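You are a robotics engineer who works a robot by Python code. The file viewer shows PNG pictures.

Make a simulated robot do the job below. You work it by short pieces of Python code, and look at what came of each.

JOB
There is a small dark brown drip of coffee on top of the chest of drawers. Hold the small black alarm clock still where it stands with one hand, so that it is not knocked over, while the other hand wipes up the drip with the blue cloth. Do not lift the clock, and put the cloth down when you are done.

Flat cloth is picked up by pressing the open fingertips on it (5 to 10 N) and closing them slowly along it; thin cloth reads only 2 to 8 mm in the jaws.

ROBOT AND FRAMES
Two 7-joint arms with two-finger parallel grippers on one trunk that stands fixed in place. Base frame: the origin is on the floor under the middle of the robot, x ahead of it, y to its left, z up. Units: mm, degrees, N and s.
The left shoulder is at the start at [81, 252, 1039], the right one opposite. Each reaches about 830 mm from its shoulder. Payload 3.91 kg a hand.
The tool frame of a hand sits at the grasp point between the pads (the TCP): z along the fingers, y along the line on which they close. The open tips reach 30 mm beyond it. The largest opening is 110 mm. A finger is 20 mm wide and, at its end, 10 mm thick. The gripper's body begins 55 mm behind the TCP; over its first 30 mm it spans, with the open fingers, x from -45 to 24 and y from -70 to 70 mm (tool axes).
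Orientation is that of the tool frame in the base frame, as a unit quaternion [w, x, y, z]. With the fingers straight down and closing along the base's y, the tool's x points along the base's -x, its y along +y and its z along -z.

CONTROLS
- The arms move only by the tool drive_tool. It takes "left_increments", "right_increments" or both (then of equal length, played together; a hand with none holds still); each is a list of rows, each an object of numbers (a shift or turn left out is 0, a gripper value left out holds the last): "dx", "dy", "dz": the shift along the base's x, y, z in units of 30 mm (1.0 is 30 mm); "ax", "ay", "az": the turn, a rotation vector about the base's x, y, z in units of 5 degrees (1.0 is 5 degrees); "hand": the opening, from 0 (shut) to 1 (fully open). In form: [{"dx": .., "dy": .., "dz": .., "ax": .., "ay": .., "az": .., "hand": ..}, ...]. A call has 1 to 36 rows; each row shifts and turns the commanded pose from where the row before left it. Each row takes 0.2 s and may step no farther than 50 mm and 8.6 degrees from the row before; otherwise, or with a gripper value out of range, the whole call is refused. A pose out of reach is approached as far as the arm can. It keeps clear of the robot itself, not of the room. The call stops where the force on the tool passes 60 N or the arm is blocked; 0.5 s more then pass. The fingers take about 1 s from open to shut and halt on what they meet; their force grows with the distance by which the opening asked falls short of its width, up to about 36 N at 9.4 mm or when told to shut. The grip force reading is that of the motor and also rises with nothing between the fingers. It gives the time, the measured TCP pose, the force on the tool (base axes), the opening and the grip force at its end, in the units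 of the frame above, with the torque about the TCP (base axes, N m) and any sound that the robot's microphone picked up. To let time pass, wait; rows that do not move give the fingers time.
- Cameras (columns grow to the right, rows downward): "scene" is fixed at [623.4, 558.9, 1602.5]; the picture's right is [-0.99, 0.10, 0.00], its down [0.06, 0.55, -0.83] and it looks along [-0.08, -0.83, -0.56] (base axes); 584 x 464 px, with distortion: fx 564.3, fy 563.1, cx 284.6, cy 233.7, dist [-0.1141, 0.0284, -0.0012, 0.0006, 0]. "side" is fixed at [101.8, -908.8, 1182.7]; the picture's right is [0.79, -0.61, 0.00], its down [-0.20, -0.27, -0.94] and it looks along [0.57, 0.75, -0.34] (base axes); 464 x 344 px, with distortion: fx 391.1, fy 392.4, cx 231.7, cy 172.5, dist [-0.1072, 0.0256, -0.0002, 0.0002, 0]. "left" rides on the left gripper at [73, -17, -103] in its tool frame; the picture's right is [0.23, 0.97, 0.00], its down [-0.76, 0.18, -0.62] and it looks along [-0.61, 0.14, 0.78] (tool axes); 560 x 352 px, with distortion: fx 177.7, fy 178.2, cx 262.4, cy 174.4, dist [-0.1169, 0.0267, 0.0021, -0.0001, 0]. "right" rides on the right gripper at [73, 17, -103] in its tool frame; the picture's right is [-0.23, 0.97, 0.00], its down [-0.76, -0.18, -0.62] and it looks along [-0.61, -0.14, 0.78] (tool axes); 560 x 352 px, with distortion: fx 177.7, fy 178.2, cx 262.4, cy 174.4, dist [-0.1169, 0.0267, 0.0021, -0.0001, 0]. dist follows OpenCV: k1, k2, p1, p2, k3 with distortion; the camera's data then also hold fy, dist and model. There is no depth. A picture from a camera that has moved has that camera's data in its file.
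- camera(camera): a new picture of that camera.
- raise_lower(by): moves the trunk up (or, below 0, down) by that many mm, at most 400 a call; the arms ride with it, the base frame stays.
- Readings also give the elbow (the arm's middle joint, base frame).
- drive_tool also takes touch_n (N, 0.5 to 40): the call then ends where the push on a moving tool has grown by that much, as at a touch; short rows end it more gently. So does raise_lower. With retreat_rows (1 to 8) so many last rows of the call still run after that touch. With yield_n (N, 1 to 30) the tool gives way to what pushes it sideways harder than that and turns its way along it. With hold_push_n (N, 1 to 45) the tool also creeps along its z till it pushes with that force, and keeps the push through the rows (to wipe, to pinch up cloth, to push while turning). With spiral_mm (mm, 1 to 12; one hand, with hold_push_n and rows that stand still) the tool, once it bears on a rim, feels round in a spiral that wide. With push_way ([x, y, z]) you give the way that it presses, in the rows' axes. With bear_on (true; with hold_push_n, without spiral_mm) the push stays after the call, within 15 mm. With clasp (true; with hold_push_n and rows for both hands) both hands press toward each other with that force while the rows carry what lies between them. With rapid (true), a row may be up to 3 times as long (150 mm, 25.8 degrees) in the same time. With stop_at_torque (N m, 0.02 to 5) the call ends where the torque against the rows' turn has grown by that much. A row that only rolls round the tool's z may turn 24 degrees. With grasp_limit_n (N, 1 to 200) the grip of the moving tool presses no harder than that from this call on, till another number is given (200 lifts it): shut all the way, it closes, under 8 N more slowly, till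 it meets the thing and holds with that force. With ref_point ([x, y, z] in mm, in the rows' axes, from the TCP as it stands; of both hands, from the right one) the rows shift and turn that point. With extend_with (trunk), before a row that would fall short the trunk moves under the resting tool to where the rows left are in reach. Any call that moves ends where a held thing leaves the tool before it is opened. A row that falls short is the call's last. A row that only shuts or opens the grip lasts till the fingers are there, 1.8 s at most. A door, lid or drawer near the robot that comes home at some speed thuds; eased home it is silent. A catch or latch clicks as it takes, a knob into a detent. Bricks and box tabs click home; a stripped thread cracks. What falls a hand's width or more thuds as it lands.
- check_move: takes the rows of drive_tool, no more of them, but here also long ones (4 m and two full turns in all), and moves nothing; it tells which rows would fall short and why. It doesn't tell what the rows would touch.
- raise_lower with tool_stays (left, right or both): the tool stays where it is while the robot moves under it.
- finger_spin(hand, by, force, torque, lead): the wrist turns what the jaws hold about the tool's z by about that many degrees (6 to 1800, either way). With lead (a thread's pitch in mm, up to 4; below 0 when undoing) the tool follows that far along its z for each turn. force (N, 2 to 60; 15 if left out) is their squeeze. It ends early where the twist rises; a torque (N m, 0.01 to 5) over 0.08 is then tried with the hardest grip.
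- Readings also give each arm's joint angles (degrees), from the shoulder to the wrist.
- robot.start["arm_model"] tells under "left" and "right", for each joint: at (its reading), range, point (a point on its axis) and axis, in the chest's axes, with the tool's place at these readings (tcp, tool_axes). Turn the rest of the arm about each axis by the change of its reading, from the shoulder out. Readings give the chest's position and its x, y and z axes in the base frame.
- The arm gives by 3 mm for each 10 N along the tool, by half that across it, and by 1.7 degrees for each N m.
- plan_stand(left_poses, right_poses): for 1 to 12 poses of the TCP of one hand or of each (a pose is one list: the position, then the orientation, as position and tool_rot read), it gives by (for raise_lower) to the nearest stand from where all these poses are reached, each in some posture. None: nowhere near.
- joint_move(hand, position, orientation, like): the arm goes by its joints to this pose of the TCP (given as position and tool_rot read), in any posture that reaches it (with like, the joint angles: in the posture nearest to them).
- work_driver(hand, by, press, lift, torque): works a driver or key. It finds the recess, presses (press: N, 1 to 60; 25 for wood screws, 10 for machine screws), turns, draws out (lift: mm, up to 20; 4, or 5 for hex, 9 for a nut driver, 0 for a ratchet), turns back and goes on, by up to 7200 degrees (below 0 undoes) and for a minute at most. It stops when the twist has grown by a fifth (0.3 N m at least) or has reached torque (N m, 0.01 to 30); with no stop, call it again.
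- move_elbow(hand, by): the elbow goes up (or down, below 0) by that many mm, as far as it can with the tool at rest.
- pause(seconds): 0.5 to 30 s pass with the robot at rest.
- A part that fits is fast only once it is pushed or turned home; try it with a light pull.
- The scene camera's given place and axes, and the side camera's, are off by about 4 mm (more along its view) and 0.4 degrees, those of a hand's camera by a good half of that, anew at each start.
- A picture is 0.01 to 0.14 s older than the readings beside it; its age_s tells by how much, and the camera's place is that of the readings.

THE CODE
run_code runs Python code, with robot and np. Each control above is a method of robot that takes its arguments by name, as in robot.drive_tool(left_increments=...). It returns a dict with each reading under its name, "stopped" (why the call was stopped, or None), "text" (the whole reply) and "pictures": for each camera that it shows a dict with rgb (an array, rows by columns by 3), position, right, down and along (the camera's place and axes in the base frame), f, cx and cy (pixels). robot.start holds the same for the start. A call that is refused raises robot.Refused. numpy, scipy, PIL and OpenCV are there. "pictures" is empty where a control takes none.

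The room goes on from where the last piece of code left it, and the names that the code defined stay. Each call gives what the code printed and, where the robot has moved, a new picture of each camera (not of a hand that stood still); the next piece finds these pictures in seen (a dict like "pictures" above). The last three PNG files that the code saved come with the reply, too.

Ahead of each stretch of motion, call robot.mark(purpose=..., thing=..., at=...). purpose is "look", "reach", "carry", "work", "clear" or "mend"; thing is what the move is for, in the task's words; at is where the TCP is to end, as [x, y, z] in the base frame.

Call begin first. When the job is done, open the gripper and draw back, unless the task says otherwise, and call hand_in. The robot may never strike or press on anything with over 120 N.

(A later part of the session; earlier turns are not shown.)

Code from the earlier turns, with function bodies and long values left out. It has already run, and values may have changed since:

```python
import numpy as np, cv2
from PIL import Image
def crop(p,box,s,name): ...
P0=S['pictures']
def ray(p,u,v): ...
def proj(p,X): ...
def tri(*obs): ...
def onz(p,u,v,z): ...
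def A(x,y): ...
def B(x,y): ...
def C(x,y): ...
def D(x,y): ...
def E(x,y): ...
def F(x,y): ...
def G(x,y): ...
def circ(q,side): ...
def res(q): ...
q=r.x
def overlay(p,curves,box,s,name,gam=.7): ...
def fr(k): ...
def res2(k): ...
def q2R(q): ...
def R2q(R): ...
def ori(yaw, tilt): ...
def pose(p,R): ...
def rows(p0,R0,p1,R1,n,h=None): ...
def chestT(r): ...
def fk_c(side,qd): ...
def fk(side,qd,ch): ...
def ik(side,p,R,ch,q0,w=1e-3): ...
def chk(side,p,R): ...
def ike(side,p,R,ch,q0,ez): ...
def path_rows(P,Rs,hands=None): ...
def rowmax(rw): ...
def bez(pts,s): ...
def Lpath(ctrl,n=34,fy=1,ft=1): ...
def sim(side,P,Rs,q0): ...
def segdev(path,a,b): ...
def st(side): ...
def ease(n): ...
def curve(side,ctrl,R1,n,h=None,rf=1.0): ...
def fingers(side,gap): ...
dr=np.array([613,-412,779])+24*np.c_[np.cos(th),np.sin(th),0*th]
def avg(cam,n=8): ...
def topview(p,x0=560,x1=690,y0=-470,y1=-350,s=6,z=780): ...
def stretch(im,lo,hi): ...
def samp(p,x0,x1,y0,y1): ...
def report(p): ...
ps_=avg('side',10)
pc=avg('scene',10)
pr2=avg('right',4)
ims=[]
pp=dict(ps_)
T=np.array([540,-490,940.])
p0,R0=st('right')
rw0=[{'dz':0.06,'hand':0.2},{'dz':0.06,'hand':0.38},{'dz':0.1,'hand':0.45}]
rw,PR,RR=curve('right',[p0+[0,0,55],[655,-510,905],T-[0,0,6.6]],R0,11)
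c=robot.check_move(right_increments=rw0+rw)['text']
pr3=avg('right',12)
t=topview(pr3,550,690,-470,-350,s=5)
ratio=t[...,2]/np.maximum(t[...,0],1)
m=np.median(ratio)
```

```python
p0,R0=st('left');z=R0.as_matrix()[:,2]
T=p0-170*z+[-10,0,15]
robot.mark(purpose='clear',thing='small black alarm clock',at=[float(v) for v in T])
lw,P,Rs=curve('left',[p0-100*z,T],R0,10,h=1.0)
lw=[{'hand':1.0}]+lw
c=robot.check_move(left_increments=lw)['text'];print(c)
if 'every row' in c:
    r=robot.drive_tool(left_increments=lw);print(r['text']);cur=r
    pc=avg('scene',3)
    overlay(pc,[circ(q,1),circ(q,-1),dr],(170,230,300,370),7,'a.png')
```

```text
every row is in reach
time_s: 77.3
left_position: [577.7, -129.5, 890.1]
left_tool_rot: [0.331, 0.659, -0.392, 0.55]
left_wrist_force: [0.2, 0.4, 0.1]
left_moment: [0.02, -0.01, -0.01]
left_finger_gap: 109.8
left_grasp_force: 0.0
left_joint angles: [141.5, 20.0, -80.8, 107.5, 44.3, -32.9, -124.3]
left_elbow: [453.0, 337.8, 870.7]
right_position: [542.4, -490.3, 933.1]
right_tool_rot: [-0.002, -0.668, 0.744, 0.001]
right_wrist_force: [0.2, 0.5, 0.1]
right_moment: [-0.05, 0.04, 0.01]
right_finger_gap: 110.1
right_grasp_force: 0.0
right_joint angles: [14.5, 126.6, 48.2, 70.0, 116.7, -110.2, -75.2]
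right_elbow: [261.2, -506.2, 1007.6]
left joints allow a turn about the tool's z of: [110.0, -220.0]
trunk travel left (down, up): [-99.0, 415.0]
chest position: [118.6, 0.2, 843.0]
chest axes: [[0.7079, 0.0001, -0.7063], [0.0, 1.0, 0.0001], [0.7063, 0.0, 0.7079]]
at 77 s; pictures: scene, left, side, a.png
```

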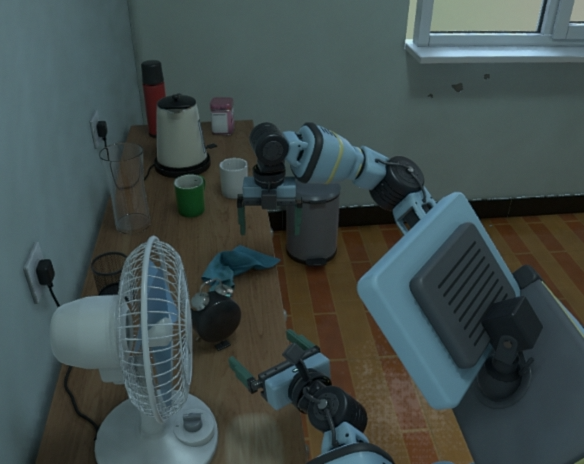

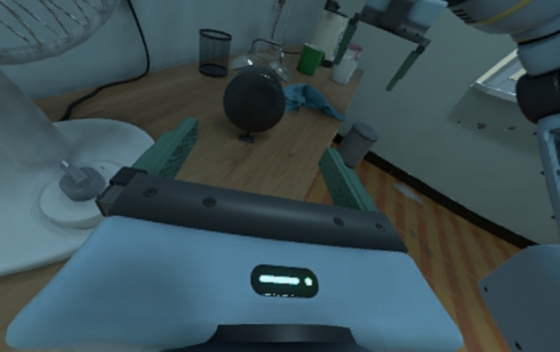

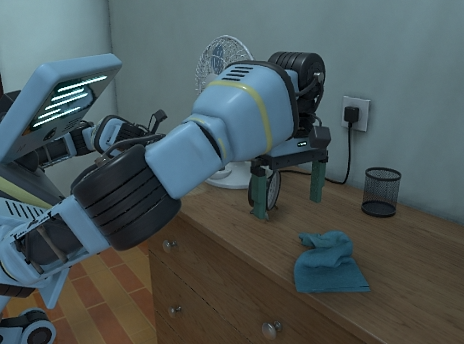

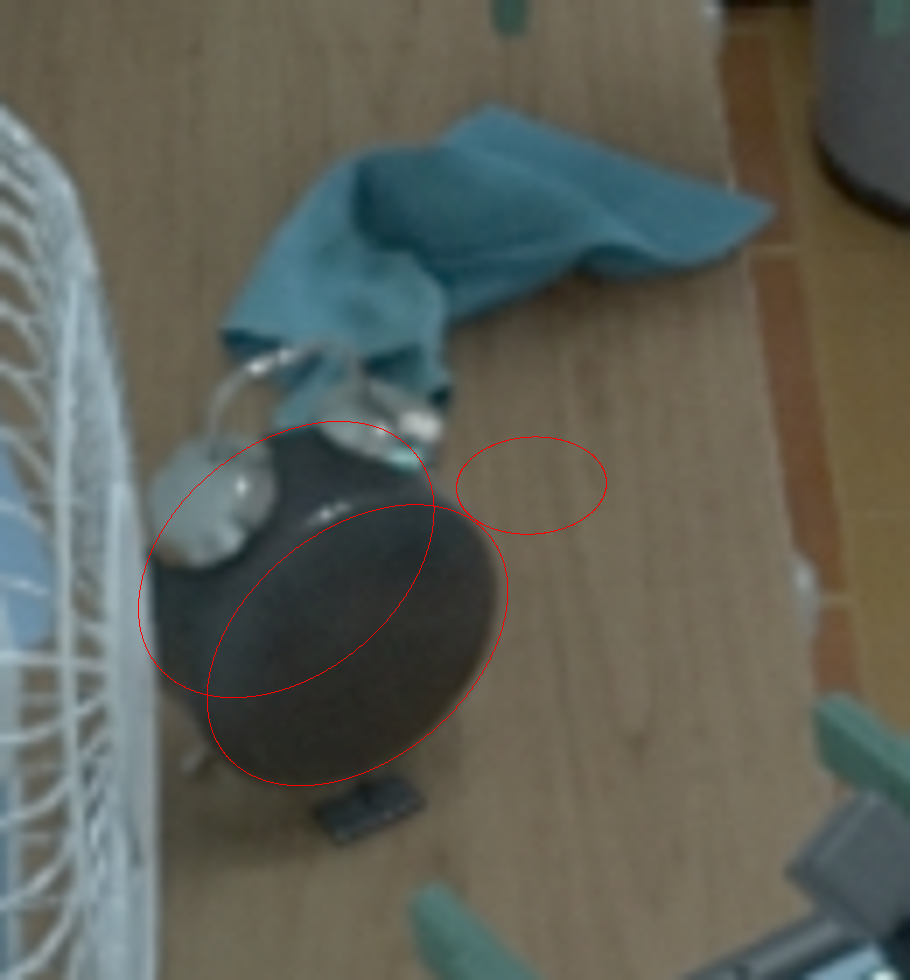

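Request:
hand_in()

```text
Handed in.
```

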